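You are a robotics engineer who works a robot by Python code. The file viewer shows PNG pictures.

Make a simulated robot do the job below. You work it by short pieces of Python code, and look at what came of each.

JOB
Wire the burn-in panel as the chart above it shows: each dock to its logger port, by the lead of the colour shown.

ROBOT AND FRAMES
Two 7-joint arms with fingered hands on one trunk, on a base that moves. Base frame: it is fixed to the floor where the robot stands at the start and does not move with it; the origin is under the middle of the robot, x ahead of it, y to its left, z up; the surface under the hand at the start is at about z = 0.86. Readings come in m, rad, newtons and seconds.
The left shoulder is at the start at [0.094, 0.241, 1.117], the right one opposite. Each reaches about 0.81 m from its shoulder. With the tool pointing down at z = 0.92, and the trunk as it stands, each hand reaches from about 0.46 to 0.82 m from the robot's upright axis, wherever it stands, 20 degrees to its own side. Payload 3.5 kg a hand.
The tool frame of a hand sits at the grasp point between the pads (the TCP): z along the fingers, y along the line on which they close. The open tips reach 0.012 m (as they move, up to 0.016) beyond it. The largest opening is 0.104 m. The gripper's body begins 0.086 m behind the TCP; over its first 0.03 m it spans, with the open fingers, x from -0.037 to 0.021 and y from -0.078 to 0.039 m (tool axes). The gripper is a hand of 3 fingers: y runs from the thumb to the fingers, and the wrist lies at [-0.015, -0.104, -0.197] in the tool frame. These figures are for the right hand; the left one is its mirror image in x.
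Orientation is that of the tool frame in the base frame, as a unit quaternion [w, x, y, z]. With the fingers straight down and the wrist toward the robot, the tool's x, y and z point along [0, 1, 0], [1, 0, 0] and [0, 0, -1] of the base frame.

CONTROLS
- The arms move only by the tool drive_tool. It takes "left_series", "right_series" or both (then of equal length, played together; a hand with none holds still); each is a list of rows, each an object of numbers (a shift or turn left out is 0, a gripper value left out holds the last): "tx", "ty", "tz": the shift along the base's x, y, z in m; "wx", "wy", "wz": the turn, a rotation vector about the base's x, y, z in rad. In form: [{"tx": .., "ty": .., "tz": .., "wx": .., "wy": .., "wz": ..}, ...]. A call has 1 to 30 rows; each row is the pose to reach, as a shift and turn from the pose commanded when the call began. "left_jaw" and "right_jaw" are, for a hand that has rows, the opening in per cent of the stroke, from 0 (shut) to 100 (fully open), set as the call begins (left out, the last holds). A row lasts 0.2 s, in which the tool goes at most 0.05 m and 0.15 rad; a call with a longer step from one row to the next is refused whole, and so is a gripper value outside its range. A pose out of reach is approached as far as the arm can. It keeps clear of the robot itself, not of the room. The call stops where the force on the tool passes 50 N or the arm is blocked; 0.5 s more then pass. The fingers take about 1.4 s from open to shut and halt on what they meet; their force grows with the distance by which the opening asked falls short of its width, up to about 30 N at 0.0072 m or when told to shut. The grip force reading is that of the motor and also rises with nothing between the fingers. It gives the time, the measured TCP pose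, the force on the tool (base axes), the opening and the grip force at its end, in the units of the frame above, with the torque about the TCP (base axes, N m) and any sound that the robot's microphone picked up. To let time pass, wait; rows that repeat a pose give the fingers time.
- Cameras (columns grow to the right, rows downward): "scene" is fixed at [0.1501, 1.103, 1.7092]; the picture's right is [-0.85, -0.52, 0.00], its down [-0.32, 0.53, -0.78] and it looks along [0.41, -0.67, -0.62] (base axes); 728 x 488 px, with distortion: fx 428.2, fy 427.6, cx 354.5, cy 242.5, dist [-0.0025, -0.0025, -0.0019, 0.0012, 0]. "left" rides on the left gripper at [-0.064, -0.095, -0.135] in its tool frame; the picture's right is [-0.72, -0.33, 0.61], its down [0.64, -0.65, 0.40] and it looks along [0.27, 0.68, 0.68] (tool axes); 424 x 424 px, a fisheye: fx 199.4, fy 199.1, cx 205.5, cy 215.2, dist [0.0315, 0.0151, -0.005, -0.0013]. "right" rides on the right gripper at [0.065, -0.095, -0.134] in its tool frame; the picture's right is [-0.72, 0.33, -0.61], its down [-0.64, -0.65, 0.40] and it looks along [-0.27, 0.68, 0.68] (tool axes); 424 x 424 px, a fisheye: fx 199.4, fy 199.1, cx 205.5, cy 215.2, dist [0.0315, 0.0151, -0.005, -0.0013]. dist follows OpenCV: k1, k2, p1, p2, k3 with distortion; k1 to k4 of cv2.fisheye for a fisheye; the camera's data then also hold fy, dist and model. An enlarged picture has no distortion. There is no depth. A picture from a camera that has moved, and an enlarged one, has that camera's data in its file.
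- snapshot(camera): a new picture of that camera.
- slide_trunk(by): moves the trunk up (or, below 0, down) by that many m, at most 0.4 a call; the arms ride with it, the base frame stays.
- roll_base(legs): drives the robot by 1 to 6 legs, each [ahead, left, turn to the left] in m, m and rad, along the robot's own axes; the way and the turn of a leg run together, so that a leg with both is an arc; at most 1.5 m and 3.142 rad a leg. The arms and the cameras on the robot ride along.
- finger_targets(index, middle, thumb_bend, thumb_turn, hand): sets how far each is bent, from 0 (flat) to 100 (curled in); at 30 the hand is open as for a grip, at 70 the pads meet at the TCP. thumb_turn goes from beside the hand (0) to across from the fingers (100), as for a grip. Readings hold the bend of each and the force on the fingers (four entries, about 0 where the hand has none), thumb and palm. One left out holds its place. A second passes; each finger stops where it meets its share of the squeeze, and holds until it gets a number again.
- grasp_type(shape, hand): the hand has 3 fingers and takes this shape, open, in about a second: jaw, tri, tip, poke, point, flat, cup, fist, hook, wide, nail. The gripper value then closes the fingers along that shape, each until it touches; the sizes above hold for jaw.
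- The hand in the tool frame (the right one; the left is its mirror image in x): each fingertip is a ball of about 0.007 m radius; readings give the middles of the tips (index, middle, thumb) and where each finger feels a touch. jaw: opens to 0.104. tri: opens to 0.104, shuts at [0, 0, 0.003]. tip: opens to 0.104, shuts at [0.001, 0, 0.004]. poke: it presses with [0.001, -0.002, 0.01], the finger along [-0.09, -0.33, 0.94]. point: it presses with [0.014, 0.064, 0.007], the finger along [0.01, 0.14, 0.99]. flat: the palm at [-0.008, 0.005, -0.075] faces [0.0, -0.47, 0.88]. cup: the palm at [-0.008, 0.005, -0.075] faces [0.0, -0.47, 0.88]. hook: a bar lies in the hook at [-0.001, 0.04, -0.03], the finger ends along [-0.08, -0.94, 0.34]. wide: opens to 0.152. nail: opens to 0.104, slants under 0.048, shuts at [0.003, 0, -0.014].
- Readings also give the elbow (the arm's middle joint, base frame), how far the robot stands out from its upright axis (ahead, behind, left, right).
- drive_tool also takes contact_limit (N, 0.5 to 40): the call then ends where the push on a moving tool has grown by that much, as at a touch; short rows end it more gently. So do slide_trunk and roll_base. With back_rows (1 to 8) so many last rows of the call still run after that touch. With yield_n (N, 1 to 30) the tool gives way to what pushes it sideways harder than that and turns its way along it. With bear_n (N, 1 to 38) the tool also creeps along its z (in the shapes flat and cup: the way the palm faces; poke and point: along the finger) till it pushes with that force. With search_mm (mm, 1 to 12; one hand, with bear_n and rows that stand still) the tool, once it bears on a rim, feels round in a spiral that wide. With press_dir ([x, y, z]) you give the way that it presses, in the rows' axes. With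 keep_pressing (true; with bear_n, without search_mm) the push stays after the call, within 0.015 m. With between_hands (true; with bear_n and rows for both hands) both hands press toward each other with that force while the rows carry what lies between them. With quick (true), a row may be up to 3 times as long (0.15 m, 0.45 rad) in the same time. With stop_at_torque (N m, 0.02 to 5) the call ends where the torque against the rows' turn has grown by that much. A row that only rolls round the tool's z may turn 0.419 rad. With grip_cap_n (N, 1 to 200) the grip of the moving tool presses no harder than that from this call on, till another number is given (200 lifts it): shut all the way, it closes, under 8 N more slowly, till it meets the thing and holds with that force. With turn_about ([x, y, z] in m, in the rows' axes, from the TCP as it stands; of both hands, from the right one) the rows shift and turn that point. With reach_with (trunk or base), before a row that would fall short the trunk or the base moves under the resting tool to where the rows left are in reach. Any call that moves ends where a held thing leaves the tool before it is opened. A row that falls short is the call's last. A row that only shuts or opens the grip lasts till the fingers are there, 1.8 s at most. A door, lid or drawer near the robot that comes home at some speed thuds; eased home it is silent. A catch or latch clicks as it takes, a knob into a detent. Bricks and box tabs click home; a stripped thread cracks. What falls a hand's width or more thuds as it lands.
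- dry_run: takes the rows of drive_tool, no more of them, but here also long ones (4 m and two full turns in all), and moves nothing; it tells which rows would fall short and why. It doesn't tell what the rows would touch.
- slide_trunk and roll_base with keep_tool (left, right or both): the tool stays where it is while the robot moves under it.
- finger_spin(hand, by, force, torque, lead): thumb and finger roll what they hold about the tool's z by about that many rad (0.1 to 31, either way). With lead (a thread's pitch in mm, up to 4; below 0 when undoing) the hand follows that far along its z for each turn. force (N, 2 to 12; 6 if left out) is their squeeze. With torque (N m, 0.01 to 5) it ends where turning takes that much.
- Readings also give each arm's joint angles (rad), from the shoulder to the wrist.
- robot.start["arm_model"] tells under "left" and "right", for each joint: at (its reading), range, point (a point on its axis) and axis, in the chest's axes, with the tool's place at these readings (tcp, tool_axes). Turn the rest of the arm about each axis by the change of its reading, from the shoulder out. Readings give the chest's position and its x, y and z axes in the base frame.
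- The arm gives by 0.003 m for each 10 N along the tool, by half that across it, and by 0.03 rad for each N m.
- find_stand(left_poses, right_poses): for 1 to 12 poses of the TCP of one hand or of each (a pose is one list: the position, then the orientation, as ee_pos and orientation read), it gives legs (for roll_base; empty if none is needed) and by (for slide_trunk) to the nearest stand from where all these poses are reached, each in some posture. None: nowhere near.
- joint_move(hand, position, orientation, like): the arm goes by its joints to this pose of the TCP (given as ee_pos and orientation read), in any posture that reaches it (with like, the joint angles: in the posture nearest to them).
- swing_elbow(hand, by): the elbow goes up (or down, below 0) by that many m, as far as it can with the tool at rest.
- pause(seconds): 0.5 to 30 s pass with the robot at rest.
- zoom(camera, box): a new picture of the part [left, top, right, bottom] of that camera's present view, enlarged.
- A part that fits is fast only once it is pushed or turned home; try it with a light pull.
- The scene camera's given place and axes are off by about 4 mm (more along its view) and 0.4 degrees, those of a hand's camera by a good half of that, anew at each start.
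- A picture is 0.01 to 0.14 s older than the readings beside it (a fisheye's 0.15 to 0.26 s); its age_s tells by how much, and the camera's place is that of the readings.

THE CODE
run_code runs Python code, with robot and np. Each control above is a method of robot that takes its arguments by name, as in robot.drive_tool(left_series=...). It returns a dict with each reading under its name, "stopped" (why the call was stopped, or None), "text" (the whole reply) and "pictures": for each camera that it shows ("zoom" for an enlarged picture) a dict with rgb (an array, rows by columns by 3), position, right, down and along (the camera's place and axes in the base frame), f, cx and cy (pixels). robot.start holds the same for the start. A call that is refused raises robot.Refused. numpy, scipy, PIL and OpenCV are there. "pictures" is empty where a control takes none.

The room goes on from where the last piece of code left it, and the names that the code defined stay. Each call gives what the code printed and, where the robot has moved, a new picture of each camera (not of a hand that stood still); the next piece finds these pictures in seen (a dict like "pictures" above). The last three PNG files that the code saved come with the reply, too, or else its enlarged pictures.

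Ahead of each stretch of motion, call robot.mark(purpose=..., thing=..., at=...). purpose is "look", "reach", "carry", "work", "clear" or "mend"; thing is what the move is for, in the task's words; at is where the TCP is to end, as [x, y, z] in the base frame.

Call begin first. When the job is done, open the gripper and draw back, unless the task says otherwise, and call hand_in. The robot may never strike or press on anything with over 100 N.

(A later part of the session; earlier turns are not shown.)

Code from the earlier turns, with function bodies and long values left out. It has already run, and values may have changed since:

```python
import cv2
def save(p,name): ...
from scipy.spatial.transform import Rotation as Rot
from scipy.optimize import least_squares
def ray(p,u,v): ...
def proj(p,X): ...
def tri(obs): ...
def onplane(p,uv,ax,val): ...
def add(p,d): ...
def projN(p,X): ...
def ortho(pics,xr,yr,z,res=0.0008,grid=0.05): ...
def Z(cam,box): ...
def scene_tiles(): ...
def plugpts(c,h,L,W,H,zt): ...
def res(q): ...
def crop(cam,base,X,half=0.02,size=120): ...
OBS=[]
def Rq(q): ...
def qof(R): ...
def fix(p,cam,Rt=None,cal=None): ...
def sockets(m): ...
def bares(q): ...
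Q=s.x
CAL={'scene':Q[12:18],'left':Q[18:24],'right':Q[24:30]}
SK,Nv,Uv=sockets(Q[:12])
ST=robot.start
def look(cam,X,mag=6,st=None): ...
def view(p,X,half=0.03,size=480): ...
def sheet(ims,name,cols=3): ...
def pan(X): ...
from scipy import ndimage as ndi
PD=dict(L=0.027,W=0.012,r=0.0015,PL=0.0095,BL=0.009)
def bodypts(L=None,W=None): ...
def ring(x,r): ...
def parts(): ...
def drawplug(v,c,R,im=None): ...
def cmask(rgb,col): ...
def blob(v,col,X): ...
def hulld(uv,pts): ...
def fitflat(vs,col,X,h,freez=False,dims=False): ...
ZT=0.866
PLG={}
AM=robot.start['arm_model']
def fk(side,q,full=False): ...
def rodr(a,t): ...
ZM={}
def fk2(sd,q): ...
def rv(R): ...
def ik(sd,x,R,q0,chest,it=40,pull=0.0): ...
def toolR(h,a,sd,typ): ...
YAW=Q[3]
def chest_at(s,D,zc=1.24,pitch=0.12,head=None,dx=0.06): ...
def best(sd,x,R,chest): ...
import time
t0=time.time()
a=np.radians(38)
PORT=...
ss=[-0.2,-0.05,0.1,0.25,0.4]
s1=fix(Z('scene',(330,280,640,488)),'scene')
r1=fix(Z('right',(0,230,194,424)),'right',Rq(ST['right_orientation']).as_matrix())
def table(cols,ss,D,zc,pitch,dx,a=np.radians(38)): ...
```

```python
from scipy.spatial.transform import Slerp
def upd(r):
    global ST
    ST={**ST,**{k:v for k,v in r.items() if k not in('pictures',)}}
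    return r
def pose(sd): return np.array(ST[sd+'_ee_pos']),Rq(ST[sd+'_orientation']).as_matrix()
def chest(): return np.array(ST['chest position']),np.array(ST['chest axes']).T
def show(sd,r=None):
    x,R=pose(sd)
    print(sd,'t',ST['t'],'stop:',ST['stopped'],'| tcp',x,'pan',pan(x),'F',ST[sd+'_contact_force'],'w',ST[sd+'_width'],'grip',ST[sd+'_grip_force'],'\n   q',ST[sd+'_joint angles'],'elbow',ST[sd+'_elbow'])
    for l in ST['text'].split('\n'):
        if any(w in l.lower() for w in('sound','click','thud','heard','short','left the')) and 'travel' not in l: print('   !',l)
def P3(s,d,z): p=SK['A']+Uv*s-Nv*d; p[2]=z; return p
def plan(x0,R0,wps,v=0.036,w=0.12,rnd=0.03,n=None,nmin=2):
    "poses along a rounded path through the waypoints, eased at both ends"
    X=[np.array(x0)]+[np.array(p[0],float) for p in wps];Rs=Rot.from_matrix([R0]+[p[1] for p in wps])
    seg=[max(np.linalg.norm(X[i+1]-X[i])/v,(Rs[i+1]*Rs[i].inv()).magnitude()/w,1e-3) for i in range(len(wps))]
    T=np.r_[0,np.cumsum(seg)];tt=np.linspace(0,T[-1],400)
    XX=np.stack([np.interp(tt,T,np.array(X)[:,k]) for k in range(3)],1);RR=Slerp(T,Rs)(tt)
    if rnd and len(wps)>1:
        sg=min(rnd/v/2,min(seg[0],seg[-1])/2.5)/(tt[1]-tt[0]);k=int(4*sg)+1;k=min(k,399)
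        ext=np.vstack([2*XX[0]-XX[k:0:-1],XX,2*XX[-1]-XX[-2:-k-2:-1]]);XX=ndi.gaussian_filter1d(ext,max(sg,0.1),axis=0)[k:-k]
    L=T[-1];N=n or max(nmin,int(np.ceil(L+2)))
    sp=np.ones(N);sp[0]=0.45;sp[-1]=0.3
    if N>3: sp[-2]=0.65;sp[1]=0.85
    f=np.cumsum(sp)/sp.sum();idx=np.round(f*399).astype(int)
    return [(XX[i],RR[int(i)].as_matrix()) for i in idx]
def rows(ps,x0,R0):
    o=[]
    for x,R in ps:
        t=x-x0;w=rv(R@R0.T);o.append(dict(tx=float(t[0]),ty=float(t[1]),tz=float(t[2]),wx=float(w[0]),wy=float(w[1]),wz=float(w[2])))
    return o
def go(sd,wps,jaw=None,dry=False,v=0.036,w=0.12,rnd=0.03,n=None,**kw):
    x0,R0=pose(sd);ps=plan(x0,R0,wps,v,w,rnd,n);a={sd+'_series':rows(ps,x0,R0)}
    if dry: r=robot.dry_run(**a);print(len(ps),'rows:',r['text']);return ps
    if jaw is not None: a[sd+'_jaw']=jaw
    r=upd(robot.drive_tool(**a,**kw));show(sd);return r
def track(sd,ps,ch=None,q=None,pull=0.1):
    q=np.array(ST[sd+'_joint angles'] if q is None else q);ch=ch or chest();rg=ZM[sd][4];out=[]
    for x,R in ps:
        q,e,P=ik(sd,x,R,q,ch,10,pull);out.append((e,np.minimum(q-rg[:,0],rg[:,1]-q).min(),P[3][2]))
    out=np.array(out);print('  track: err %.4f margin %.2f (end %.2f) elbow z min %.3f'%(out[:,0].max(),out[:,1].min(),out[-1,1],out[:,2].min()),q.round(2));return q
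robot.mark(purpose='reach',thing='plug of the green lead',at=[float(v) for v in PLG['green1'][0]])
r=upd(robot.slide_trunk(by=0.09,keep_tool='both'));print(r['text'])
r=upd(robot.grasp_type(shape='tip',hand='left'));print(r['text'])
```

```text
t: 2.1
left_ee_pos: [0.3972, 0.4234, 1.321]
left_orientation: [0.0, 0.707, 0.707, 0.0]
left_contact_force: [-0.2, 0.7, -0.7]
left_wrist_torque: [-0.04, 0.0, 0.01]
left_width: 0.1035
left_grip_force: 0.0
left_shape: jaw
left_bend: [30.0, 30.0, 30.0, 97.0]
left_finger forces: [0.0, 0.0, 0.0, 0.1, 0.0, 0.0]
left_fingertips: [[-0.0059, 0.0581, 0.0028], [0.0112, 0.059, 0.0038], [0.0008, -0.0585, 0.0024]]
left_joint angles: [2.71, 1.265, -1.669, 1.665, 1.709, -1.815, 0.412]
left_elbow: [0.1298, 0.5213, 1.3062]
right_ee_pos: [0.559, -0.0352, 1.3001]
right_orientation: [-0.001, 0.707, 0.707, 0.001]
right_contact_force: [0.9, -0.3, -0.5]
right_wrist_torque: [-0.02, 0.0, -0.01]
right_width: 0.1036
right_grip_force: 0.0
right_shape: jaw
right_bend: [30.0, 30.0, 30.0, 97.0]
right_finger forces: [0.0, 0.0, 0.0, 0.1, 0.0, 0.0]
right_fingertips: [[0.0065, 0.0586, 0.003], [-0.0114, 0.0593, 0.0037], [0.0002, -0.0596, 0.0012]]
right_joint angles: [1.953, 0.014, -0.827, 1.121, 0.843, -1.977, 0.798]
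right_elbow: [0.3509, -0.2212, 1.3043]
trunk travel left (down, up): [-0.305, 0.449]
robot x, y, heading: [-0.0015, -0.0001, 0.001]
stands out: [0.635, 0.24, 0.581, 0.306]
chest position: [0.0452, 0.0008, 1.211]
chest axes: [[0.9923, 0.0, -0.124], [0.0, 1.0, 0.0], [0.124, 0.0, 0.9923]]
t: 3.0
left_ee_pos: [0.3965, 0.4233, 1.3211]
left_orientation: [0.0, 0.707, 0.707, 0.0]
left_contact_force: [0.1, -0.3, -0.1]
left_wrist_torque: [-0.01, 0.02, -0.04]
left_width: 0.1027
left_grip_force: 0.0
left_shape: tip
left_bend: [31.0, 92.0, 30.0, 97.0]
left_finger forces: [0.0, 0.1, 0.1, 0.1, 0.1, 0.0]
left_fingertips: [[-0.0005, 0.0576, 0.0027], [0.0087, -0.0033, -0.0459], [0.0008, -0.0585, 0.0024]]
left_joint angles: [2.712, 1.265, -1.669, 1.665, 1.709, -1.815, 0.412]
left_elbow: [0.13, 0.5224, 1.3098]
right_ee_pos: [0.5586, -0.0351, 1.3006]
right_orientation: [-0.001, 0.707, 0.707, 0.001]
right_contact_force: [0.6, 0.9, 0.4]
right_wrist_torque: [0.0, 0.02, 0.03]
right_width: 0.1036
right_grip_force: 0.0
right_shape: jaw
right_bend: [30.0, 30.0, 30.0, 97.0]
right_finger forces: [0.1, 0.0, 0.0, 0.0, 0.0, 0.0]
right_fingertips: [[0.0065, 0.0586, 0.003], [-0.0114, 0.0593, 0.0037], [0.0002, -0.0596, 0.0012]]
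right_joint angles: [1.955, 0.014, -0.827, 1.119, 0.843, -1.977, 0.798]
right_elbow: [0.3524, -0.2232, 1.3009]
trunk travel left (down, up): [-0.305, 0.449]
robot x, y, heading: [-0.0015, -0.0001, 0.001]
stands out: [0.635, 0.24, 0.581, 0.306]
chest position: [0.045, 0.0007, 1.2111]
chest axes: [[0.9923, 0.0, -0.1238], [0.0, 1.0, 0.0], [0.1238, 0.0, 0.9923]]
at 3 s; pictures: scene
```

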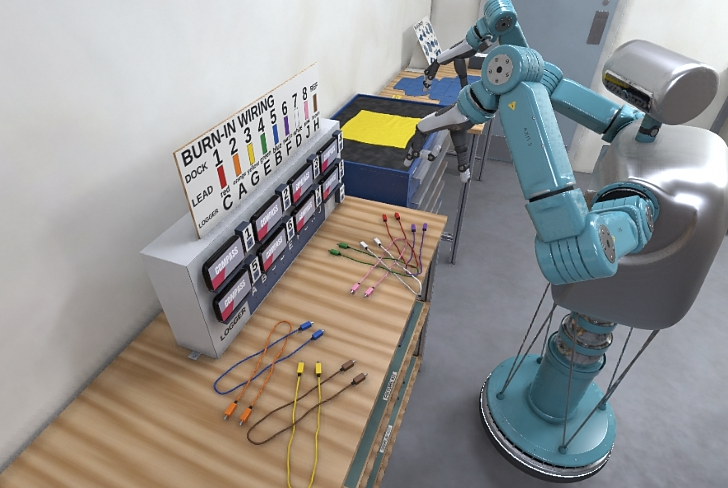

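```python
AT=np.radians(38)
def grasp_pose(c,h,sd,typ,a=AT,back=0.003,zc=0.0075):
    R=toolR(h,a,sd,typ);f=np.array([np.cos(h),np.sin(h),0])
    ball=np.array([c[0],c[1],ZT+zc])-f*back
    return ball-R@np.array([0,0,0.004]),R
def ins_pose(k,sd,typ,a=AT,gap=0.0,roll=0.0):
    R=Rot.from_rotvec(Nv*roll).as_matrix()@toolR(YAW,a,sd,typ)
    return SK[k]-Nv*(0.0165+gap)-R@np.array([0,0,0.004]),R
up=np.array([0,0,1.])
def simtask(sd,typ,c,h,k,ch,q,x0,R0,roll=0,a=AT):
    xg,Rg=grasp_pose(c,h,sd,typ,a);xi,Ri=ins_pose(k,sd,typ,a,roll=roll)
    q=track(sd,plan(x0,R0,[(xg+up*0.06,Rg),(xg,Rg)]),ch,q)
    q=track(sd,plan(xg,Rg,[(xg+up*0.05,Rg),(xi-Nv*0.04,Ri),(xi,Ri)]),ch,q)
    return q,xi-Nv*0.03+up*0.02,Ri
for s_ in(0.33,0.40):
    ch=chest_at(s_,0.665,1.211,0.124,None,0.046)
    # present pose carried along with the base
    cp,C=chest();T=ch[1]@C.T;x,R=pose('left');x0=T@(x-cp)+ch[0];R0=T@R
    q=ST['left_joint angles'];print('stand',s_)
    for name,typ in[('green1','N'),('white1','N'),('purple1','N'),('red1','N'),('orange1','N'),('blue1','F'),('yellow1','F'),('brown1','F')]:
        print(name);q,x0,R0=simtask('left',typ,*PLG[name],PORT[name[:-1]][0],ch,q,x0,R0)
```

```text
stand 0.33
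green1
  track: err 0.0000 margin 0.21 (end 0.85) elbow z min 1.077 [ 1.15  0.61 -1.38  1.66  1.05 -0.6  -0.82]
  track: err 0.0000 margin 0.79 (end 0.99) elbow z min 1.079 [ 1.16  0.59 -1.14  1.34  1.39 -0.71 -1.27]
white1
  track: err 0.0000 margin 0.80 (end 0.88) elbow z min 1.036 [ 0.99  0.48 -1.14  1.62  1.48 -0.9  -1.61]
  track: err 0.0000 margin 0.80 (end 1.02) elbow z min 1.040 [ 1.03  0.62 -0.89  1.33  1.4  -0.85 -1.44]
purple1
  track: err 0.0000 margin 0.47 (end 0.47) elbow z min 1.027 [ 1.02  0.06 -1.22  1.4   1.61 -1.2  -1.99]
  track: err 0.0000 margin 0.47 (end 0.83) elbow z min 1.032 [ 1.08  0.43 -0.98  1.32  1.17 -0.82 -1.19]
red1
  track: err 0.0000 margin 0.25 (end 0.25) elbow z min 1.057 [ 1.13 -0.15 -1.09  0.85  1.63 -1.22 -2.19]
  track: err 0.0000 margin 0.26 (end 1.06) elbow z min 1.045 [ 0.97  0.66 -0.76  1.28  1.47 -0.93 -1.59]
orange1
  track: err 0.0000 margin 0.80 (end 1.08) elbow z min 1.064 [ 0.66  0.99 -0.53  1.32  0.35 -0.93  0.1 ]
  track: err 0.0000 margin 0.91 (end 0.95) elbow z min 1.070 [ 0.97  0.74 -0.64  1.08  1.64 -1.06 -1.9 ]
blue1
  track: err 0.0000 margin 0.53 (end 0.55) elbow z min 1.063 [ 0.89  0.77 -0.51  0.83  1.78 -1.46 -0.67]
  track: err 0.0000 margin 0.38 (end 0.46) elbow z min 0.951 [ 0.71  0.05 -0.29  1.42 -0.59 -1.54  1.94]
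yellow1
  track: err 0.0000 margin 0.39 (end 0.98) elbow z min 0.936 [-0.01  0.84  0.36  1.53  1.44 -1.    0.1 ]
  track: err 0.0200 margin 0.00 (end 0.00) elbow z min 0.926 [ 1.04 -0.4  -0.57  0.67 -0.67 -1.61  2.44]
brown1
  track: err 0.0000 margin 0.07 (end 0.53) elbow z min 0.927 [ 0.14  1.03  0.04  1.33  1.93 -1.48 -0.67]
  track: err 0.1352 margin 0.00 (end 0.00) elbow z min 0.925 [ 1.26 -0.4  -0.78  0.23 -0.39 -1.52  2.64]
stand 0.4
green1
  track: err 0.0000 margin 0.20 (end 0.82) elbow z min 1.085 [ 1.11  0.78 -1.31  1.7   1.27 -0.57 -1.08]
  track: err 0.0000 margin 0.76 (end 1.10) elbow z min 1.083 [ 1.1   0.7  -1.03  1.32  1.55 -0.78 -1.49]
white1
  track: err 0.0000 margin 0.76 (end 0.83) elbow z min 1.035 [ 0.9   0.63 -1.    1.68  1.58 -0.98 -1.76]
  track: err 0.0000 margin 0.76 (end 1.06) elbow z min 1.039 [ 0.97  0.69 -0.74  1.26  1.52 -0.94 -1.65]
purple1
  track: err 0.0000 margin 0.67 (end 0.67) elbow z min 1.017 [ 0.96  0.27 -1.15  1.59  1.63 -1.27 -2.01]
  track: err 0.0000 margin 0.67 (end 0.96) elbow z min 1.023 [ 1.02  0.56 -0.88  1.34  1.31 -0.86 -1.37]
red1
  track: err 0.0000 margin 0.48 (end 0.48) elbow z min 1.043 [ 1.07  0.08 -1.07  1.12  1.65 -1.27 -2.14]
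  track: err 0.0000 margin 0.49 (end 0.97) elbow z min 1.046 [ 0.95  0.71 -0.62  1.16  1.57 -1.04 -1.81]
orange1
  track: err 0.0000 margin 0.97 (end 1.00) elbow z min 1.065 [ 0.72  0.96 -0.44  1.03  0.48 -0.76 -0.19]
  track: err 0.0000 margin 0.77 (end 0.77) elbow z min 1.069 [ 1.02  0.71 -0.47  0.8   1.61 -1.24 -2.14]
blue1
  track: err 0.0104 margin 0.25 (end 0.33) elbow z min 1.074 [ 1.1   0.71 -0.4   0.36  1.58 -1.65 -0.96]
  track: err 0.0035 margin 0.21 (end 0.55) elbow z min 0.951 [ 0.68  0.15 -0.17  1.45 -0.51 -1.46  1.84]
yellow1
  track: err 0.0000 margin 0.47 (end 0.88) elbow z min 0.944 [ 0.15  0.87  0.39  1.21  1.52 -1.13 -0.15]
  track: err 0.0000 margin 0.08 (end 0.08) elbow z min 0.928 [ 0.84 -0.32 -0.41  1.05 -0.83 -1.6   2.19]
brown1
  track: err 0.0000 margin 0.14 (end 0.33) elbow z min 0.923 [ 0.39  1.03 -0.04  0.93  1.87 -1.68 -0.88]
  track: err 0.0031 margin 0.00 (end 0.00) elbow z min 0.926 [ 0.95 -0.4  -0.48  0.81 -0.78 -1.61  2.34]
at 3 s; pictures: none, as the robot has not moved
```

```python
def go2(wl,wr,dry=False,jl=None,jr=None,**kw):
    xl,Rl=pose('left');xr,Rr=pose('right')
    n=max(len(plan(xl,Rl,wl)),len(plan(xr,Rr,wr)))
    pl,pr=plan(xl,Rl,wl,n=n),plan(xr,Rr,wr,n=n)
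    a=dict(left_series=rows(pl,xl,Rl),right_series=rows(pr,xr,Rr))
    if dry: print(n,'rows',robot.dry_run(**a)['text']);track('left',pl);track('right',pr);return
    if jl is not None:a['left_jaw']=jl
    if jr is not None:a['right_jaw']=jr
    r=upd(robot.drive_tool(**a,**kw));show('left');show('right');return r
def Rz(t): return Rot.from_euler('z',t).as_matrix()
RD=np.array([[0,1,0],[1,0,0],[0,0,-1.]])
def watchR(yaw,pitch): return Rz(yaw)@Rot.from_euler('y',-pitch).as_matrix()@RD
stand=P3(0.37,0.665,0);bx,by,bh=ST['robot x, y, heading']
def tonow(x,R): T=Rz(bh-YAW);return T@(x-stand)+[bx,by,0],T@R
Rw=watchR(YAW+np.radians(35),np.radians(20));xw=P3(0.64,0.31,1.16)-Rw@np.array([0.065,-0.095,-0.134]);print(pan(xw))
xg,Rg=grasp_pose(*PLG['green1'],'left','N');xh=xg-Nv*0.04+up*0.11
WL=[tonow(xh,Rg)];WR=[tonow(xw,Rw)];print(WL[0][0],WR[0][0])
go2(WL,WR,dry=True)
```

```text
[0.6158 0.162  0.162 ]
[0.5166 0.092  0.9867] [ 0.5017 -0.2454  1.0666]
17 rows every row is in reach
left fingertips at the last pose, as now bent (base frame): [[0.513, 0.034, 0.985], [0.496, 0.097, 1.029], [0.523, 0.15, 0.986]]
right fingertips at the last pose, as now bent (base frame): [[0.544, -0.208, 1.084], [0.555, -0.222, 1.083], [0.457, -0.277, 1.045]]
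  track: err 0.0000 margin 0.20 (end 0.50) elbow z min 1.136 [ 1.33  0.84 -1.32  2.02  1.16 -0.77 -0.68]
  track: err 0.0000 margin 0.06 (end 0.38) elbow z min 1.180 [ 1.25  1.33 -1.04  2.14  1.32 -0.73  0.25]
at 3 s; pictures: scene
```

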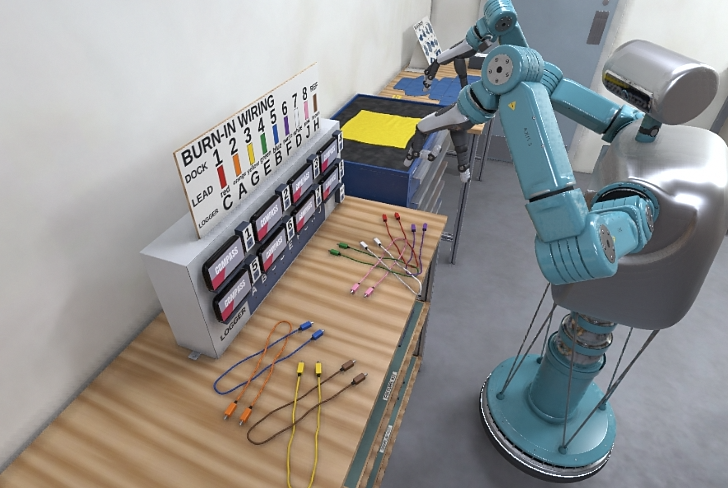

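```python
def roll_to(s,D,head=None,**kw):
    bx,by,bh=ST['robot x, y, heading'];hd=YAW if head is None else head;th=hd-bh
    d=Rz(-bh-th/2)@(P3(s,D,0)-[bx,by,0]);d*=1 if abs(th)<1e-6 else (th/2)/np.sin(th/2)
    r=upd(robot.roll_base(legs=[[float(d[0]),float(d[1]),float(th)]],**kw))
    b=ST['robot x, y, heading'];print('base',ST['stopped'],b,pan([b[0],b[1],0]),'chest',ST['chest position']);return r
robot.mark(purpose='reach',thing='plug of the green lead',at=[float(v) for v in xg])
go2(WL,WR,jl=24)
print(ST['left_fingertips'])
roll_to(0.37,0.665);show('left');show('right')
```

```text
left t 6.8 stop: None | tcp [0.5168 0.0921 0.9875] pan [0.4251 0.3482 0.0829] F [-0.1, -0.5, -1.3] w 0.0225 grip 0.0 
   q [1.904, 0.799, -2.023, 2.018, 1.129, -0.389, -0.368] elbow [0.2931, 0.4374, 1.2441]
right t 6.8 stop: None | tcp [ 0.5002 -0.2457  1.0665] pan [0.7548 0.4234 0.1619] F [-0.4, -0.4, -0.4] w 0.1036 grip 0.1 
   q [1.028, 1.279, -0.775, 2.138, 1.307, -0.812, 0.222] elbow [0.1624, -0.5242, 1.1565]
[[-0.0002, 0.0194, 0.0038], [0.0087, -0.0045, -0.0466], [0.0005, -0.0209, 0.0028]]
base None [0.1982, 0.0913, 0.177] [ 0.3704  0.6621 -0.9046] chest [0.2437, 0.0989, 1.2109]
left t 8.7 stop: None | tcp [0.6911 0.271  0.9876] pan [0.2793 0.1454 0.083 ] F [-0.1, 0.6, 0.2] w 0.0225 grip 0.1 
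   q [1.904, 0.801, -2.023, 2.019, 1.129, -0.391, -0.367] elbow [0.4078, 0.5767, 1.243]
right t 8.7 stop: None | tcp [ 0.7344 -0.0638  1.0665] pan [0.6165 0.1611 0.1619] F [0.3, 0.6, 0.0] w 0.1036 grip 0.0 
   q [1.03, 1.278, -0.775, 2.138, 1.307, -0.815, 0.222] elbow [0.4477, -0.3965, 1.1567]
at 9 s; pictures: scene, right, left
```

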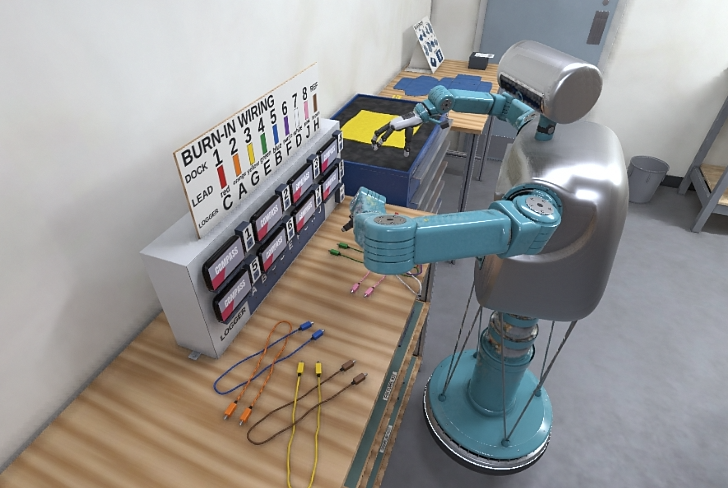

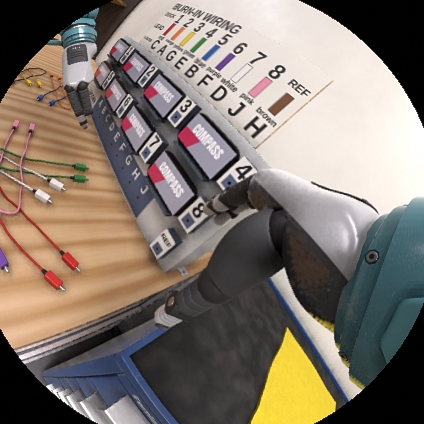

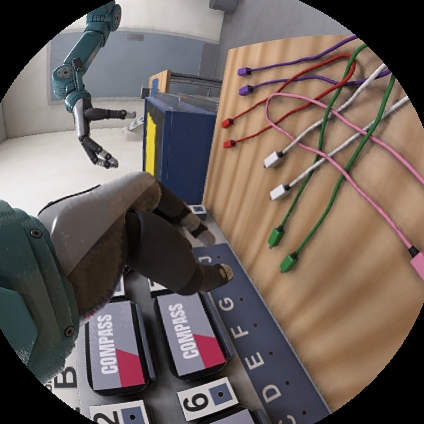

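```python
def findsock(p,k,half=0.009,res=0.0001):
    g=np.arange(-half,half+res/2,res);a,b=np.meshgrid(g,g)
    X=SK[k]+a[...,None]*Uv-b[...,None]*up
    uv=projN(p,X).astype(np.float32);h,w=p['rgb'].shape[:2]
    if uv.min()<0 or uv[...,0].max()>w-1 or uv[...,1].max()>h-1: return None
    im=cv2.remap(p['rgb'],uv[...,0],uv[...,1],cv2.INTER_CUBIC)
    f=im[...,2].astype(np.float32)
    n=45;rr=np.hypot(*np.meshgrid(np.arange(-n,n+1),np.arange(-n,n+1)))*res
    t=np.where(rr<0.0027,0,np.where(rr<0.0035,1.3,1.0)).astype(np.float32);t=cv2.GaussianBlur(t,(0,0),3)
    m=cv2.matchTemplate(f,t,cv2.TM_CCOEFF_NORMED);_,sc,_,loc=cv2.minMaxLoc(m)
    c=(loc[0]+n,loc[1]+n);Xs=SK[k]+g[c[0]]*Uv-g[c[1]]*up
    cv2.circle(im,c,31,(0,255,0),1);cv2.putText(im,'%s %.2f'%(k,sc),(3,14),0,0.5,(255,255,0),1)
    return sc,Xs,np.array([g[c[0]],-g[c[1]]]),im
def addsock(cam,keys,w=1.0,thr=0.85,keep=True):
    ims=[]
    for k in keys:
        p=look(cam,SK[k]);o=findsock(p,k)
        if o is None: continue
        print(' ',cam,k,'%.2f'%o[0],(o[2]*1000).round(1),end=';');ims.append(o[3])
        if o[0]>thr and keep: OBS.append((cam,p['raw'],p['Rt'],k,proj(p,o[1]),w))
    print();return ims
n0=len(OBS)
ims=addsock('left','CDEFG6')+addsock('right','ACEFGHJR873265')+addsock('scene','ABCD15263')
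sheet(ims,'a.png',8)
def refit():
    global Q,CAL,SK,Nv,Uv,YAW
    s=least_squares(bares,Q,x_scale=0.001,loss='soft_l1',f_scale=1.5);Q=s.x
    print(Q[:12],'\n',Q[12:18],Q[18:24],Q[24:30],'rms',np.sqrt(np.mean(s.fun**2)),np.abs(s.fun).max())
    print(np.sqrt(np.diag(np.linalg.inv(s.jac.T@s.jac)))[:4])
    CAL={'scene':Q[12:18],'left':Q[18:24],'right':Q[24:30]};SK,Nv,Uv=sockets(Q[:12]);YAW=Q[3]
    return s
s=refit();print(s.fun[2*n0:-18].round(1))
```

```text
left C 0.86 [ 4.  -0.2];  left D 0.92 [ 2.9 -0.1];  left E 0.80 [ 1.7 -0.1];  left F 0.80 [ 0.6 -0.1];  left G 0.81 [-0.5  0. ];  left 6 0.79 [ 2.4 -1.8];
  right A 0.12 [0.5 3.4];  right C 0.13 [-1.2  3.9];  right E 0.37 [-4.2  4. ];  right F 0.21 [ 4.5 -2.9];  right G 0.31 [ 4.5 -2.8];  right H 0.49 [ 4.5 -2.8];  right J 0.71 [ 4.5 -2.8];  right R 0.82 [ 4.2 -2.3];  right 8 0.80 [ 4.2 -3.2];  right 7 0.47 [-1.7  4.5];  right 3 0.53 [ 4.5 -4.4];  right 2 0.50 [-0.3  3.3];  right 6 0.49 [0.3 4.4];  right 5 0.51 [2.4 4.1];
  scene A 0.84 [0.1 0.1];  scene B 0.88 [0.1 0.2];  scene C 0.87 [ 0.1 -0.2];  scene D 0.88 [ 0.1 -0.1];  scene 1 0.81 [-0.3 -0.1];  scene 5 0.84 [-0.1  0. ];  scene 2 0.87 [-0.2  0. ];  scene 6 0.90 [-0.1  0. ];  scene 3 0.89 [-0.3  0.1];
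[ 0.7913  0.5707  0.8999  0.1737  0.05   -0.0049  0.1799  0.0219  0.0949  0.1949  0.0003 -0.0002] 
 [ 0.0002  0.0026  0.0044  0.006  -0.0049  0.0005] [-0.001   0.0006 -0.0032 -0.0014  0.0047  0.0025] [-0.0059  0.0023  0.001  -0.0015 -0.0006  0.0014] rms 0.6041446966512296 3.9165231585971996
[0.0015 0.0009 0.0017 0.0018]
[ 0.1  0.6 -0.1 -0.8 -0.   0.6 -0.2 -0.2 -0.1  0.   0.1 -0.2  0.1 -0.2  0.2 -0.1]
at 9 s; pictures: a.png
```

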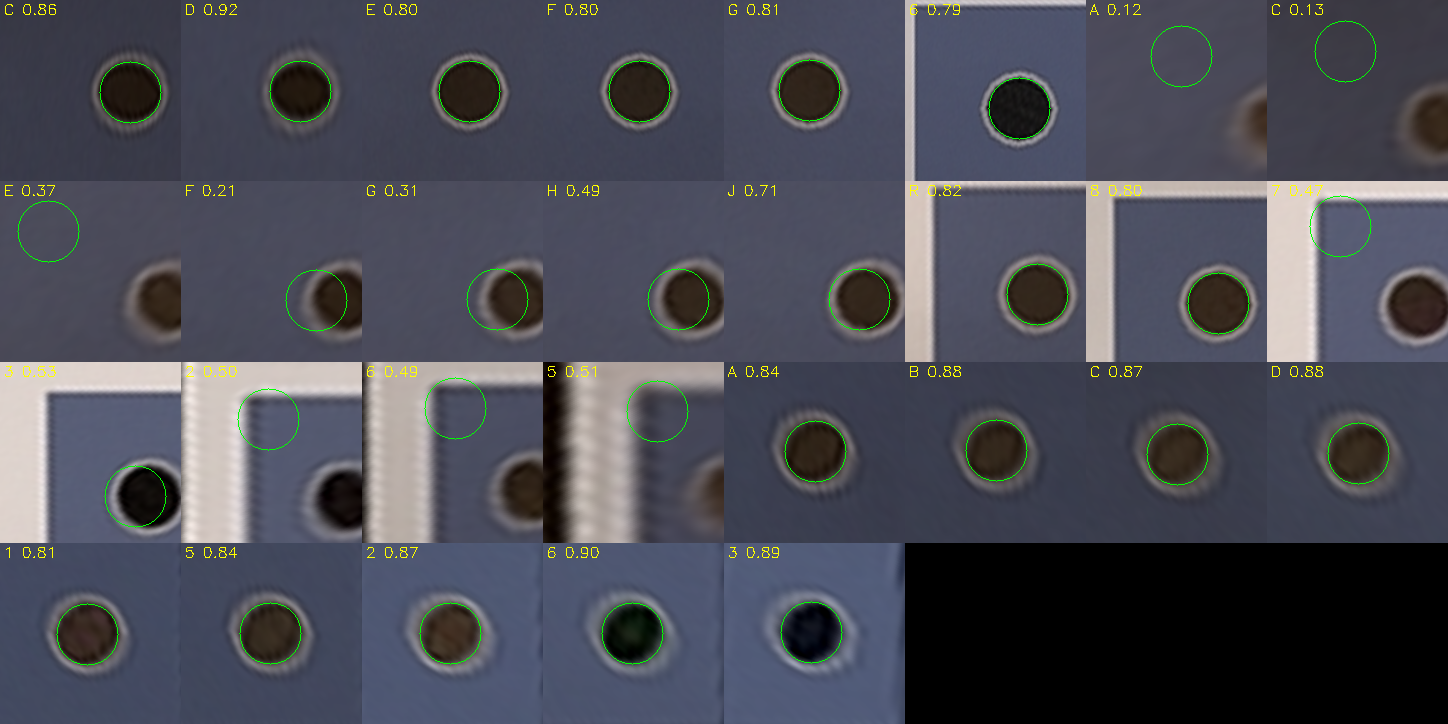

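```python
def findsock(p,k,half=0.011,res=0.0001):
    g=np.arange(-half,half+res/2,res);a,b=np.meshgrid(g,g)
    X=SK[k]+a[...,None]*Uv-b[...,None]*up
    uv=projN(p,X).astype(np.float32);h,w=p['rgb'].shape[:2]
    if uv.min()<0 or uv[...,0].max()>w-1 or uv[...,1].max()>h-1: return None
    im=cv2.remap(p['rgb'],uv[...,0],uv[...,1],cv2.INTER_CUBIC)
    f=im[...,2].astype(np.float32)
    n=45;rr=np.hypot(*np.meshgrid(np.arange(-n,n+1),np.arange(-n,n+1)))*res
    t=np.where(rr<0.00305,0,np.where(rr<0.0038,1.3,1.0)).astype(np.float32);t=cv2.GaussianBlur(t,(0,0),3)
    m=cv2.matchTemplate(f,t,cv2.TM_CCOEFF_NORMED);_,sc,_,loc=cv2.minMaxLoc(m)
    c=(loc[0]+n,loc[1]+n);Xs=SK[k]+g[c[0]]*Uv-g[c[1]]*up
    cv2.circle(im,c,31,(0,255,0),1);cv2.putText(im,'%s %.2f'%(k,sc),(3,14),0,0.5,(255,255,0),1)
    return sc,Xs,np.array([g[c[0]],-g[c[1]]]),im
del OBS[n0:]
ims=addsock('left','CDEFG6')+addsock('right','ACEFGHJR873265')
MF=np.array([0.05,-0.005,0.18,0.022,0.095,0.195,0,0])
def views():
    V={}
    for o in OBS:
        if o[0]!='scene': V.setdefault((o[0],)+tuple(np.round(o[1]['position'],4)),len(V))
    return V
EXTRA=[]
def refit():
    global Q,CAL,SK,Nv,Uv,YAW
    V=views()
    def f(q):
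        S,n,u=sockets(q[:12]); cal={'scene':q[12:18],'left':q[18:24],'right':q[24:30]}; r=[];E=q[30:].reshape(-1,6)
        for cam,p,Rt,k,uv,w in OBS:
            c=cal if cam=='scene' else {cam:cal[cam]+E[V[(cam,)+tuple(np.round(p['position'],4))]]}
            r+=list(w*(proj(fix(p,cam,Rt,c),S[k])-uv)/p['f']/(0.0002 if cam=='scene' else 0.0006))
        r+=list(q[12:15]/0.004)+list(q[15:18]/0.005)+list(q[18:21]/0.0025)+list(q[21:24]/0.003)+list(q[24:27]/0.0025)+list(q[27:30]/0.003)
        r+=list((q[4:12]-MF)/0.0002)+list((E/([0.0005]*3+[0.001]*3)).ravel())
        for e in EXTRA: r+=list(e(S,n,u,cal))
        return np.array(r)
    s=least_squares(f,np.r_[Q[:30],np.zeros(6*len(V))],x_scale=0.001,loss='soft_l1',f_scale=2);Q=s.x[:30]
    print(Q[:12],'\n',Q[12:18],Q[18:24],Q[24:30],'rms',np.sqrt(np.mean(s.fun**2)),np.abs(s.fun).max())
    print('sd',np.sqrt(np.diag(np.linalg.inv(s.jac.T@s.jac)))[:4],'view errors',np.abs(s.x[30:].reshape(-1,6)).max(0))
    CAL={'scene':Q[12:18],'left':Q[18:24],'right':Q[24:30]};SK,Nv,Uv=sockets(Q[:12]);YAW=Q[3]
    return s
s=refit();print(s.x[30:].reshape(-1,6))
ims=[]
for name,cams in[('green1',('scene','left','right')),('green2',('scene','left','right')),('red1',('left','right')),('white1',('left','right')),('purple1',('left','right'))]:
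    X,h=PLG[name];vs=[view(look(c,X),X,0.03,240) for c in cams]
    o=fitflat(vs,name[:-1],X,h,True,True);print(name,o[:4]);ims+=o[4]
sheet(ims,'a.png',6)
```

```text
left C 0.96 [-0.  0.];  left D 0.94 [-0.1  0. ];  left E 0.92 [-0.2  0. ];  left F 0.92 [-0.4  0. ];  left G 0.93 [-0.5  0. ];  left 6 0.91 [ 0.1 -0.1];
  right A 0.43 [-5.9 -5.1];  right C 0.31 [-1.3 -1.6];  right E 0.77 [6.5 2.3];  right F 0.97 [6.5 2.6];  right G 0.97 [5.5 2.6];  right H 0.97 [4.4 2.6];  right J 0.97 [3.7 2.7];  right R 0.96 [1.2 3.2];  right 8 0.95 [1.4 1.4];  right 7 0.97 [4.6 1.2];  right 3 0.98 [ 4.6 -0.7];  right 2 0.50 [0.8 6.5];  right 6 0.51 [6.5 0.9];  right 5 0.46 [ 4.8 -6.5];
[ 0.7913  0.5734  0.9024  0.1753  0.05   -0.0049  0.1801  0.022   0.095   0.195   0.      0.0001] 
 [-0.0016  0.0046  0.0069  0.0061 -0.0057  0.0021] [ 0.0006 -0.0014 -0.0052 -0.0028  0.0049  0.001 ] [-0.0035  0.0019 -0.0023 -0.0024  0.0004 -0.0005] rms 0.5645003506359825 2.06185833054379
sd [0.001  0.0008 0.0014 0.0017] view errors [0.0005 0.0007 0.001  0.0008 0.0009 0.0005]
[[ 0.0001  0.0006  0.0002 -0.0008  0.0002 -0.0002]
 [-0.0005  0.0006  0.0008  0.0001 -0.0009  0.0004]
 [-0.0001 -0.0007 -0.0004  0.0005  0.0003  0.0003]
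 [ 0.0003 -0.0005 -0.001  -0.0004  0.0009 -0.0005]]
green1 (array([0.7406, 0.277 , 0.8685]), np.float64(0.08712641732049836), np.float64(0.2986978583143948), array([0.0272, 0.0123]))
green2 (array([0.7356, 0.2356, 0.8685]), np.float64(0.13286278586093148), np.float64(0.23611488357647328), array([0.0272, 0.0123]))
red1 (array([0.6962, 0.0356, 0.8699]), np.float64(-0.9136311695830492), np.float64(0.6759154653562898), array([0.0271, 0.0123]))
white1 (array([0.6815, 0.2003, 0.8699]), np.float64(-0.46296477007921316), np.float64(0.9590562781016428), array([0.0268, 0.0118]))
purple1 (array([0.588 , 0.0377, 0.8708]), np.float64(-1.0567726788788494), np.float64(1.0754750852087984), array([0.0247, 0.0118]))
at 9 s; pictures: a.png
```

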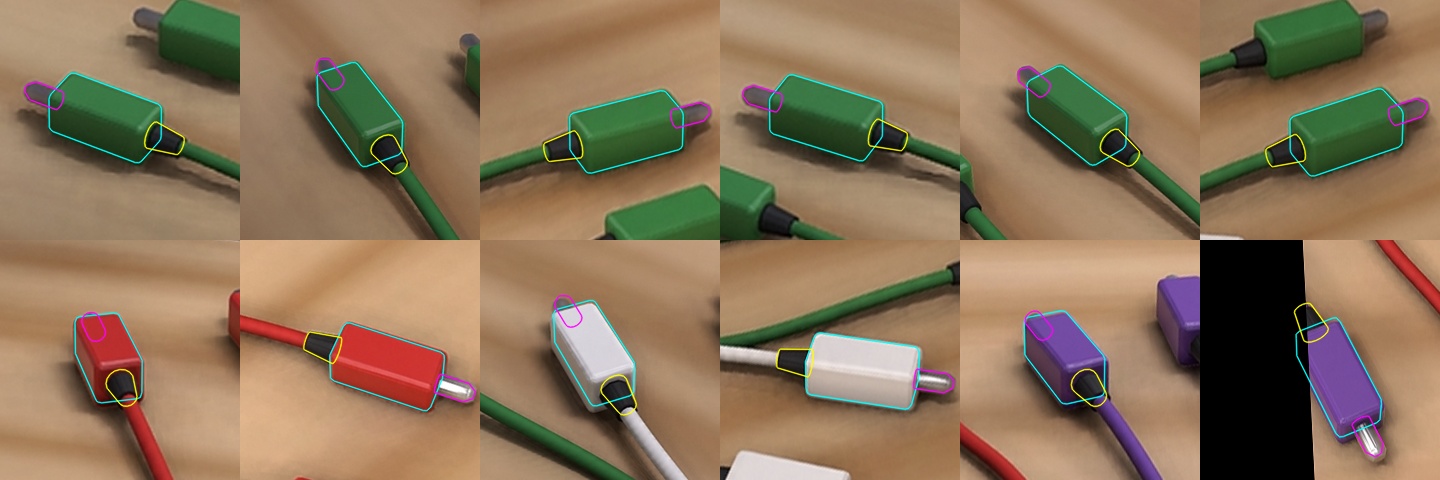

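```python
def tips(sd):
    x,R=pose(sd);return np.array(ST[sd+'_fingertips'])@R.T+x
def drawball(v,X,r=0.007,im=None,col=(0,255,0)):
    im=v['rgb'].copy() if im is None else im
    uv=proj(v,X);rr=v['f']*r/np.linalg.norm(X-v['position'])
    cv2.circle(im,tuple(np.round(uv*16).astype(int)),int(rr*16),col,1,cv2.LINE_AA,4);return im
T=tips('left');ims=[];vt=[]
for X in(T[0],T[2]):
    for c in('left','right','scene'):
        v=view(look(c,X),X,0.02,400);ims.append(drawball(v,X));vt.append(v)
sheet(ims,'a.png',3)
```

```text
at 9 s; pictures: a.png
```

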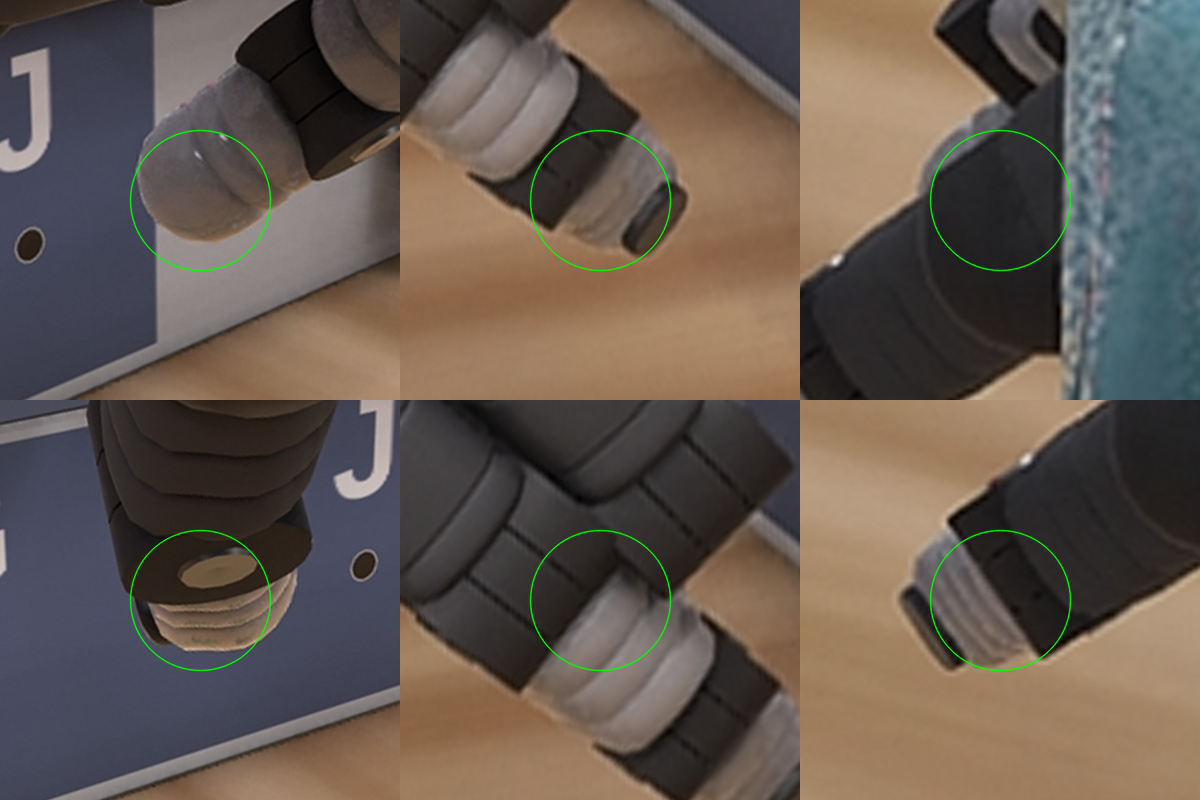

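```python
def addtip(v,uv,X,sig=0.0005):
    p=v['src'];o,d=ray(v,*uv);uvp=proj(p,o+d*np.linalg.norm(X-o));dist=np.linalg.norm(X-o)
    raw,Rt,cam=p['raw'],p['Rt'],p['cam']
    EXTRA.append(lambda S,n,u,cal:(proj(fix(raw,cam,Rt,cal),X)-uvp)/raw['f']*dist/sig)
addtip(vt[0],(203,177),T[0]);addtip(vt[1],(218,182),T[0],0.0007);addtip(vt[5],(186,190),T[2],0.0007)
s=refit();print(s.fun[-6:],s.x[30:].reshape(-1,6))
ims=[]
for name,cams in[('green1',('scene','left','right')),('green2',('scene','left','right')),('red1',('left','right')),('white1',('left','right'))]:
    X,h=PLG[name];vs=[view(look(c,X),X,0.03,240) for c in cams]
    o=fitflat(vs,name[:-1],X,h,True,True);print(name,o[:4]);ims+=o[4];PLG[name]=(o[0],o[1])
sheet(ims,'a.png',6)
```

```text
[ 0.7899  0.5735  0.9011  0.1761  0.05   -0.0049  0.18    0.022   0.095   0.195   0.      0.    ] 
 [-0.0032  0.0039  0.0058  0.0063 -0.0054  0.003 ] [-0.001  -0.0018 -0.0042 -0.0019  0.0051 -0.0001] [-0.0027  0.0007 -0.0012 -0.002   0.0006 -0.0014] rms 0.6087851724279769 2.2572574458800294
sd [0.0007 0.0006 0.0006 0.0017] view errors [0.0011 0.0009 0.0011 0.0007 0.0014 0.0008]
[ 1.0347  0.1286 -1.0085 -0.0553  0.639  -0.6089] [[ 0.0005  0.0004  0.0002 -0.0007  0.0006 -0.0007]
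 [-0.0011  0.0009  0.0009 -0.0001 -0.0014  0.0008]
 [-0.0002 -0.0003 -0.0009  0.0002  0.0001  0.0006]
 [ 0.0002 -0.0003 -0.0011 -0.0006  0.0008 -0.0002]]
green1 (array([0.7393, 0.2772, 0.867 ]), np.float64(0.08627762467100022), np.float64(0.306760595519702), array([0.0272, 0.0123]))
green2 (array([0.7345, 0.2359, 0.867 ]), np.float64(0.13820804278104482), np.float64(0.2231970210165082), array([0.0271, 0.0123]))
red1 (array([0.6955, 0.036 , 0.8676]), np.float64(-0.9131336279427964), np.float64(0.6167505255957465), array([0.0275, 0.0123]))
white1 (array([0.6805, 0.2009, 0.8678]), np.float64(-0.469988926077415), np.float64(1.0203649347111245), array([0.0274, 0.0119]))
at 9 s; pictures: a.png
```

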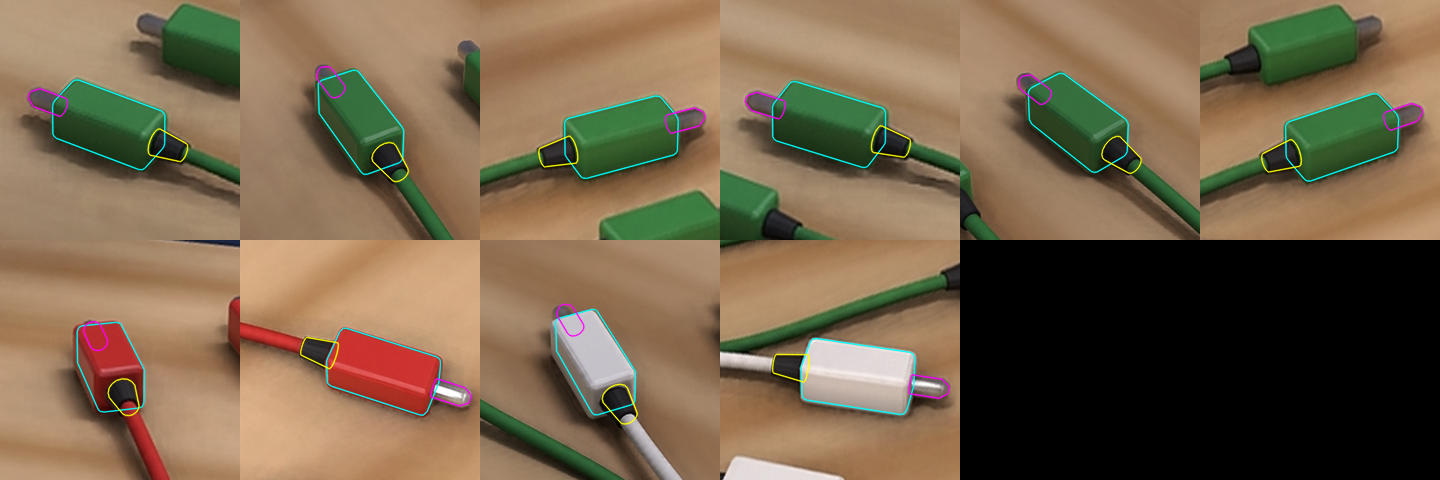

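```python
ZT=0.861
BALL={'left':np.array([0.0001,-0.0007,0.0033]),'right':np.array([0.0003,-0.0007,0.0033])}
def grasp_pose(c,h,sd,typ,a=AT,back=0.003,zc=0.0075):
    R=toolR(h,a,sd,typ);f=np.array([np.cos(h),np.sin(h),0])
    return np.array([c[0],c[1],ZT+zc])-f*back-R@BALL[sd],R
def mark(p,t,x): robot.mark(purpose=p,thing=t,at=[round(float(v),4) for v in x])
xg,Rg=grasp_pose(*PLG['green1'],'left','N')
mark('reach','first plug of the green lead',xg)
go('left',[(xg+up*0.04-Nv*0.005,Rg),(xg+up*0.008,Rg)],jaw=22)
print(xg,pose('left')[0]-xg,rv(pose('left')[1]@Rg.T))
go('left',[(xg-up*0.003,Rg)],n=4,contact_limit=2.5)
print(pose('left')[0]-xg,tips('left'),ST['left_finger forces']);print(ST['text'][:300])
X=PLG['green1'][0]
sheet([drawplug(v,X,Rz(PLG['green1'][1])) for v in[view(look(c,X),X,0.03,480) for c in('left','right','scene')]],'a.png')
```

```text
left t 10.3 stop: None | tcp [0.7363 0.2761 0.8778] pan [ 0.2834  0.1048 -0.0233] F [-0.5, 0.6, -0.1] w 0.0215 grip 0.1 
   q [1.649, 0.642, -2.063, 1.677, 1.054, -0.185, -0.449] elbow [0.4413, 0.5396, 1.1792]
[0.7343 0.2761 0.871 ] [0.002  0.     0.0068] [ 0.0005 -0.0018 -0.0015]
left t 11.8 stop: stopped in row 4 (left hand): the force on the tool changed by as much as was asked; the commanded pose now lies on the row's line, as far along as the tool got | tcp [0.7333 0.2768 0.873 ] pan [ 0.2822  0.1077 -0.0281] F [-0.3, 0.7, 0.3] w 0.022 grip 0.0 
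   q [1.618, 0.648, -2.042, 1.672, 1.025, -0.19, -0.442] elbow [0.4425, 0.5457, 1.1759]
[-0.001   0.0007  0.002 ] [[0.7375 0.2591 0.8699]
 [0.7111 0.2795 0.915 ]
 [0.7335 0.2959 0.8707]] [0.9, 0.0, 0.0, 0.0, 0.0, 0.0]
t: 11.8
left_ee_pos: [0.7333, 0.2768, 0.873]
left_orientation: [-0.013, 0.944, 0.042, 0.326]
left_contact_force: [-0.3, 0.7, 0.3]
left_wrist_torque: [-0.02, -0.02, -0.01]
left_width: 0.022
left_grip_force: 0.0
left_shape: tip
left_bend: [61.0, 93.0, 61.0, 100.0]
left_finger forces: [0.9, 0.0, 0.0, 0
at 12 s; pictures: scene, left, a.png
```

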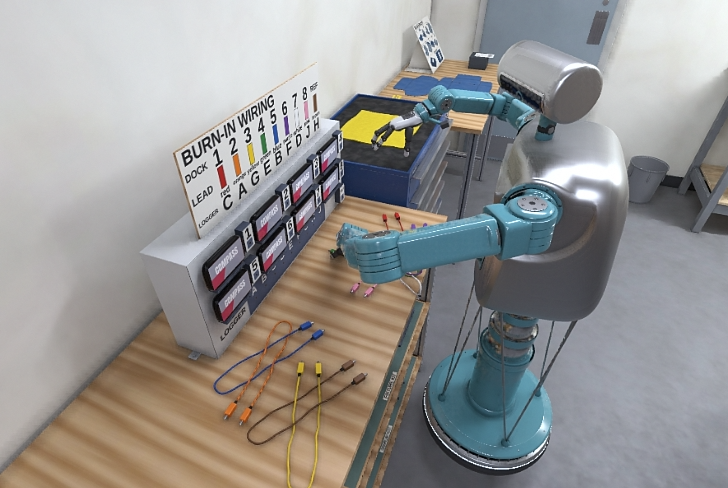

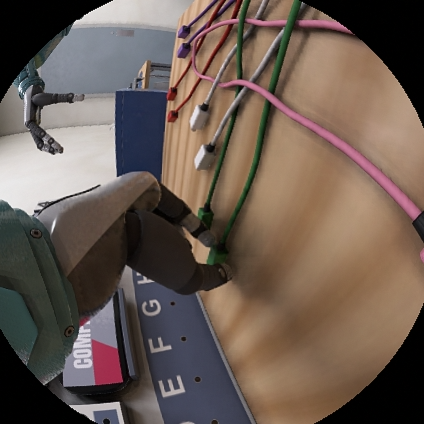

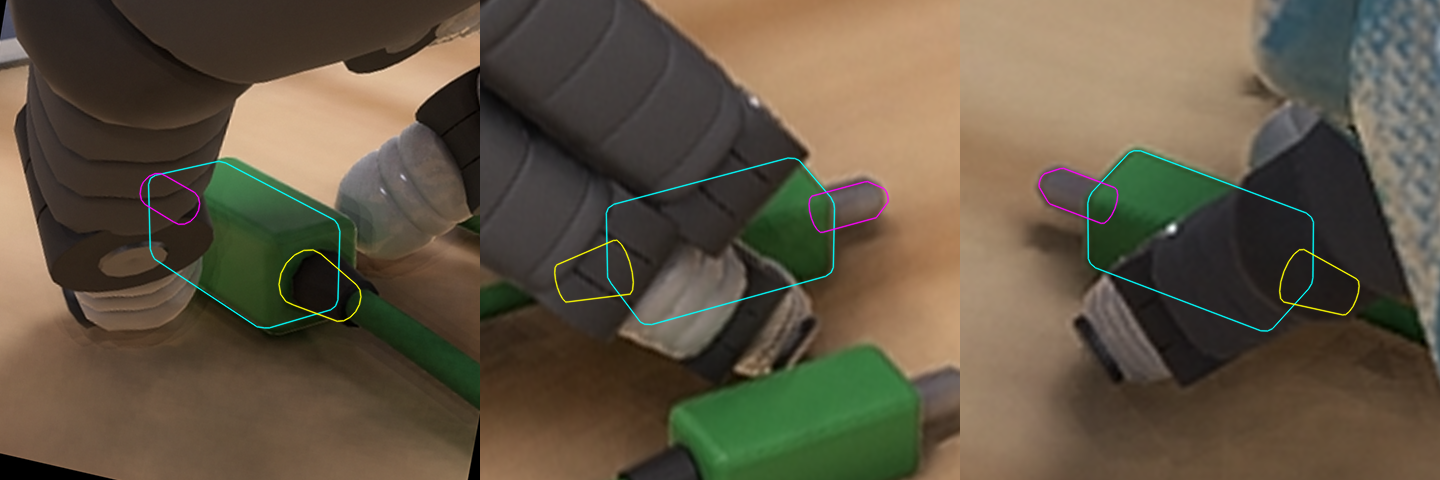

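```python
Z0=dict(tx=0,ty=0,tz=0,wx=0,wy=0,wz=0)
def hold(sd,jaw,n=1,**kw):
    r=upd(robot.drive_tool(**{sd+'_series':[Z0]*n,sd+'_jaw':jaw},**kw));show(sd);print('   fingers',ST[sd+'_finger forces'],ST[sd+'_fingertips']);return r
r=hold('left',0,grip_cap_n=20);print(r['text'])
X=PLG['green1'][0]
sheet([drawplug(v,X,Rz(PLG['green1'][1])) for v in[view(look(c,X),X,0.03,480) for c in('left','right','scene')]],'a.png')
```

```text
left t 12.7 stop: None | tcp [0.7324 0.2753 0.8728] pan [ 0.2835  0.1088 -0.0283] F [-0.5, -0.7, 1.8] w 0.0063 grip 9.6 
   q [1.614, 0.651, -2.035, 1.677, 1.018, -0.195, -0.44] elbow [0.4411, 0.5443, 1.1748]
   fingers [4.2, 0.0, 0.0, 0.1, 3.6, 0.1] [[-0.0006, 0.0102, 0.0055], [0.0087, -0.0045, -0.0466], [0.0, -0.0137, 0.0027]]
t: 12.7
left_ee_pos: [0.7324, 0.2753, 0.8728]
left_orientation: [-0.012, 0.944, 0.04, 0.326]
left_contact_force: [-0.5, -0.7, 1.8]
left_mean force: [-0.03, -0.34, 0.8]
left_wrist_torque: [-0.01, 0.01, 0.02]
left_width: 0.0063
left_grip_force: 9.6
left_shape: tip
left_bend: [65.0, 93.0, 66.0, 100.0]
left_finger forces: [4.2, 0.0, 0.0, 0.1, 3.6, 0.1]
left_fingertips: [[-0.0006, 0.0102, 0.0055], [0.0087, -0.0045, -0.0466], [0.0, -0.0137, 0.0027]]
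left_touch: [[-0.0012, 0.0066, 0.0054], -, [0.0006, -0.0084, 0.0025]]
left_joint angles: [1.614, 0.651, -2.035, 1.677, 1.018, -0.195, -0.44]
left_elbow: [0.4411, 0.5443, 1.1748]
right_ee_pos: [0.7344, -0.0638, 1.0669]
right_orientation: [0.066, 0.376, 0.91, 0.16]
right_contact_force: [-0.2, -0.8, -0.4]
right_mean force: [-0.23, 0.04, -0.03]
right_wrist_torque: [0.01, -0.02, -0.01]
right_width: 0.1036
right_grip_force: 0.2
right_shape: jaw
right_bend: [30.0, 30.0, 30.0, 97.0]
right_finger forces: [0.0, 0.0, 0.1, 0.1, 0.0, 0.0]
right_fingertips: [[0.0065, 0.0586, 0.003], [-0.0114, 0.0593, 0.0037], [0.0002, -0.0596, 0.0012]]
right_joint angles: [1.03, 1.278, -0.775, 2.138, 1.307, -0.815, 0.222]
right_elbow: [0.4477, -0.3965, 1.1567]
left joints allow a turn about the tool's z of: [0.0, -1.745]
trunk travel left (down, up): [-0.304, 0.45]
robot x, y, heading: [0.1987, 0.0915, 0.177]
stands out: [0.575, 0.24, 0.478, 0.596]
chest position: [0.2436, 0.0989, 1.211]
chest axes: [[0.9773, 0.1718, -0.1243], [-0.1732, 0.9849, 0.0001], [0.1224, 0.0215, 0.9922]]
at 13 s; pictures: scene, left, a.png
```

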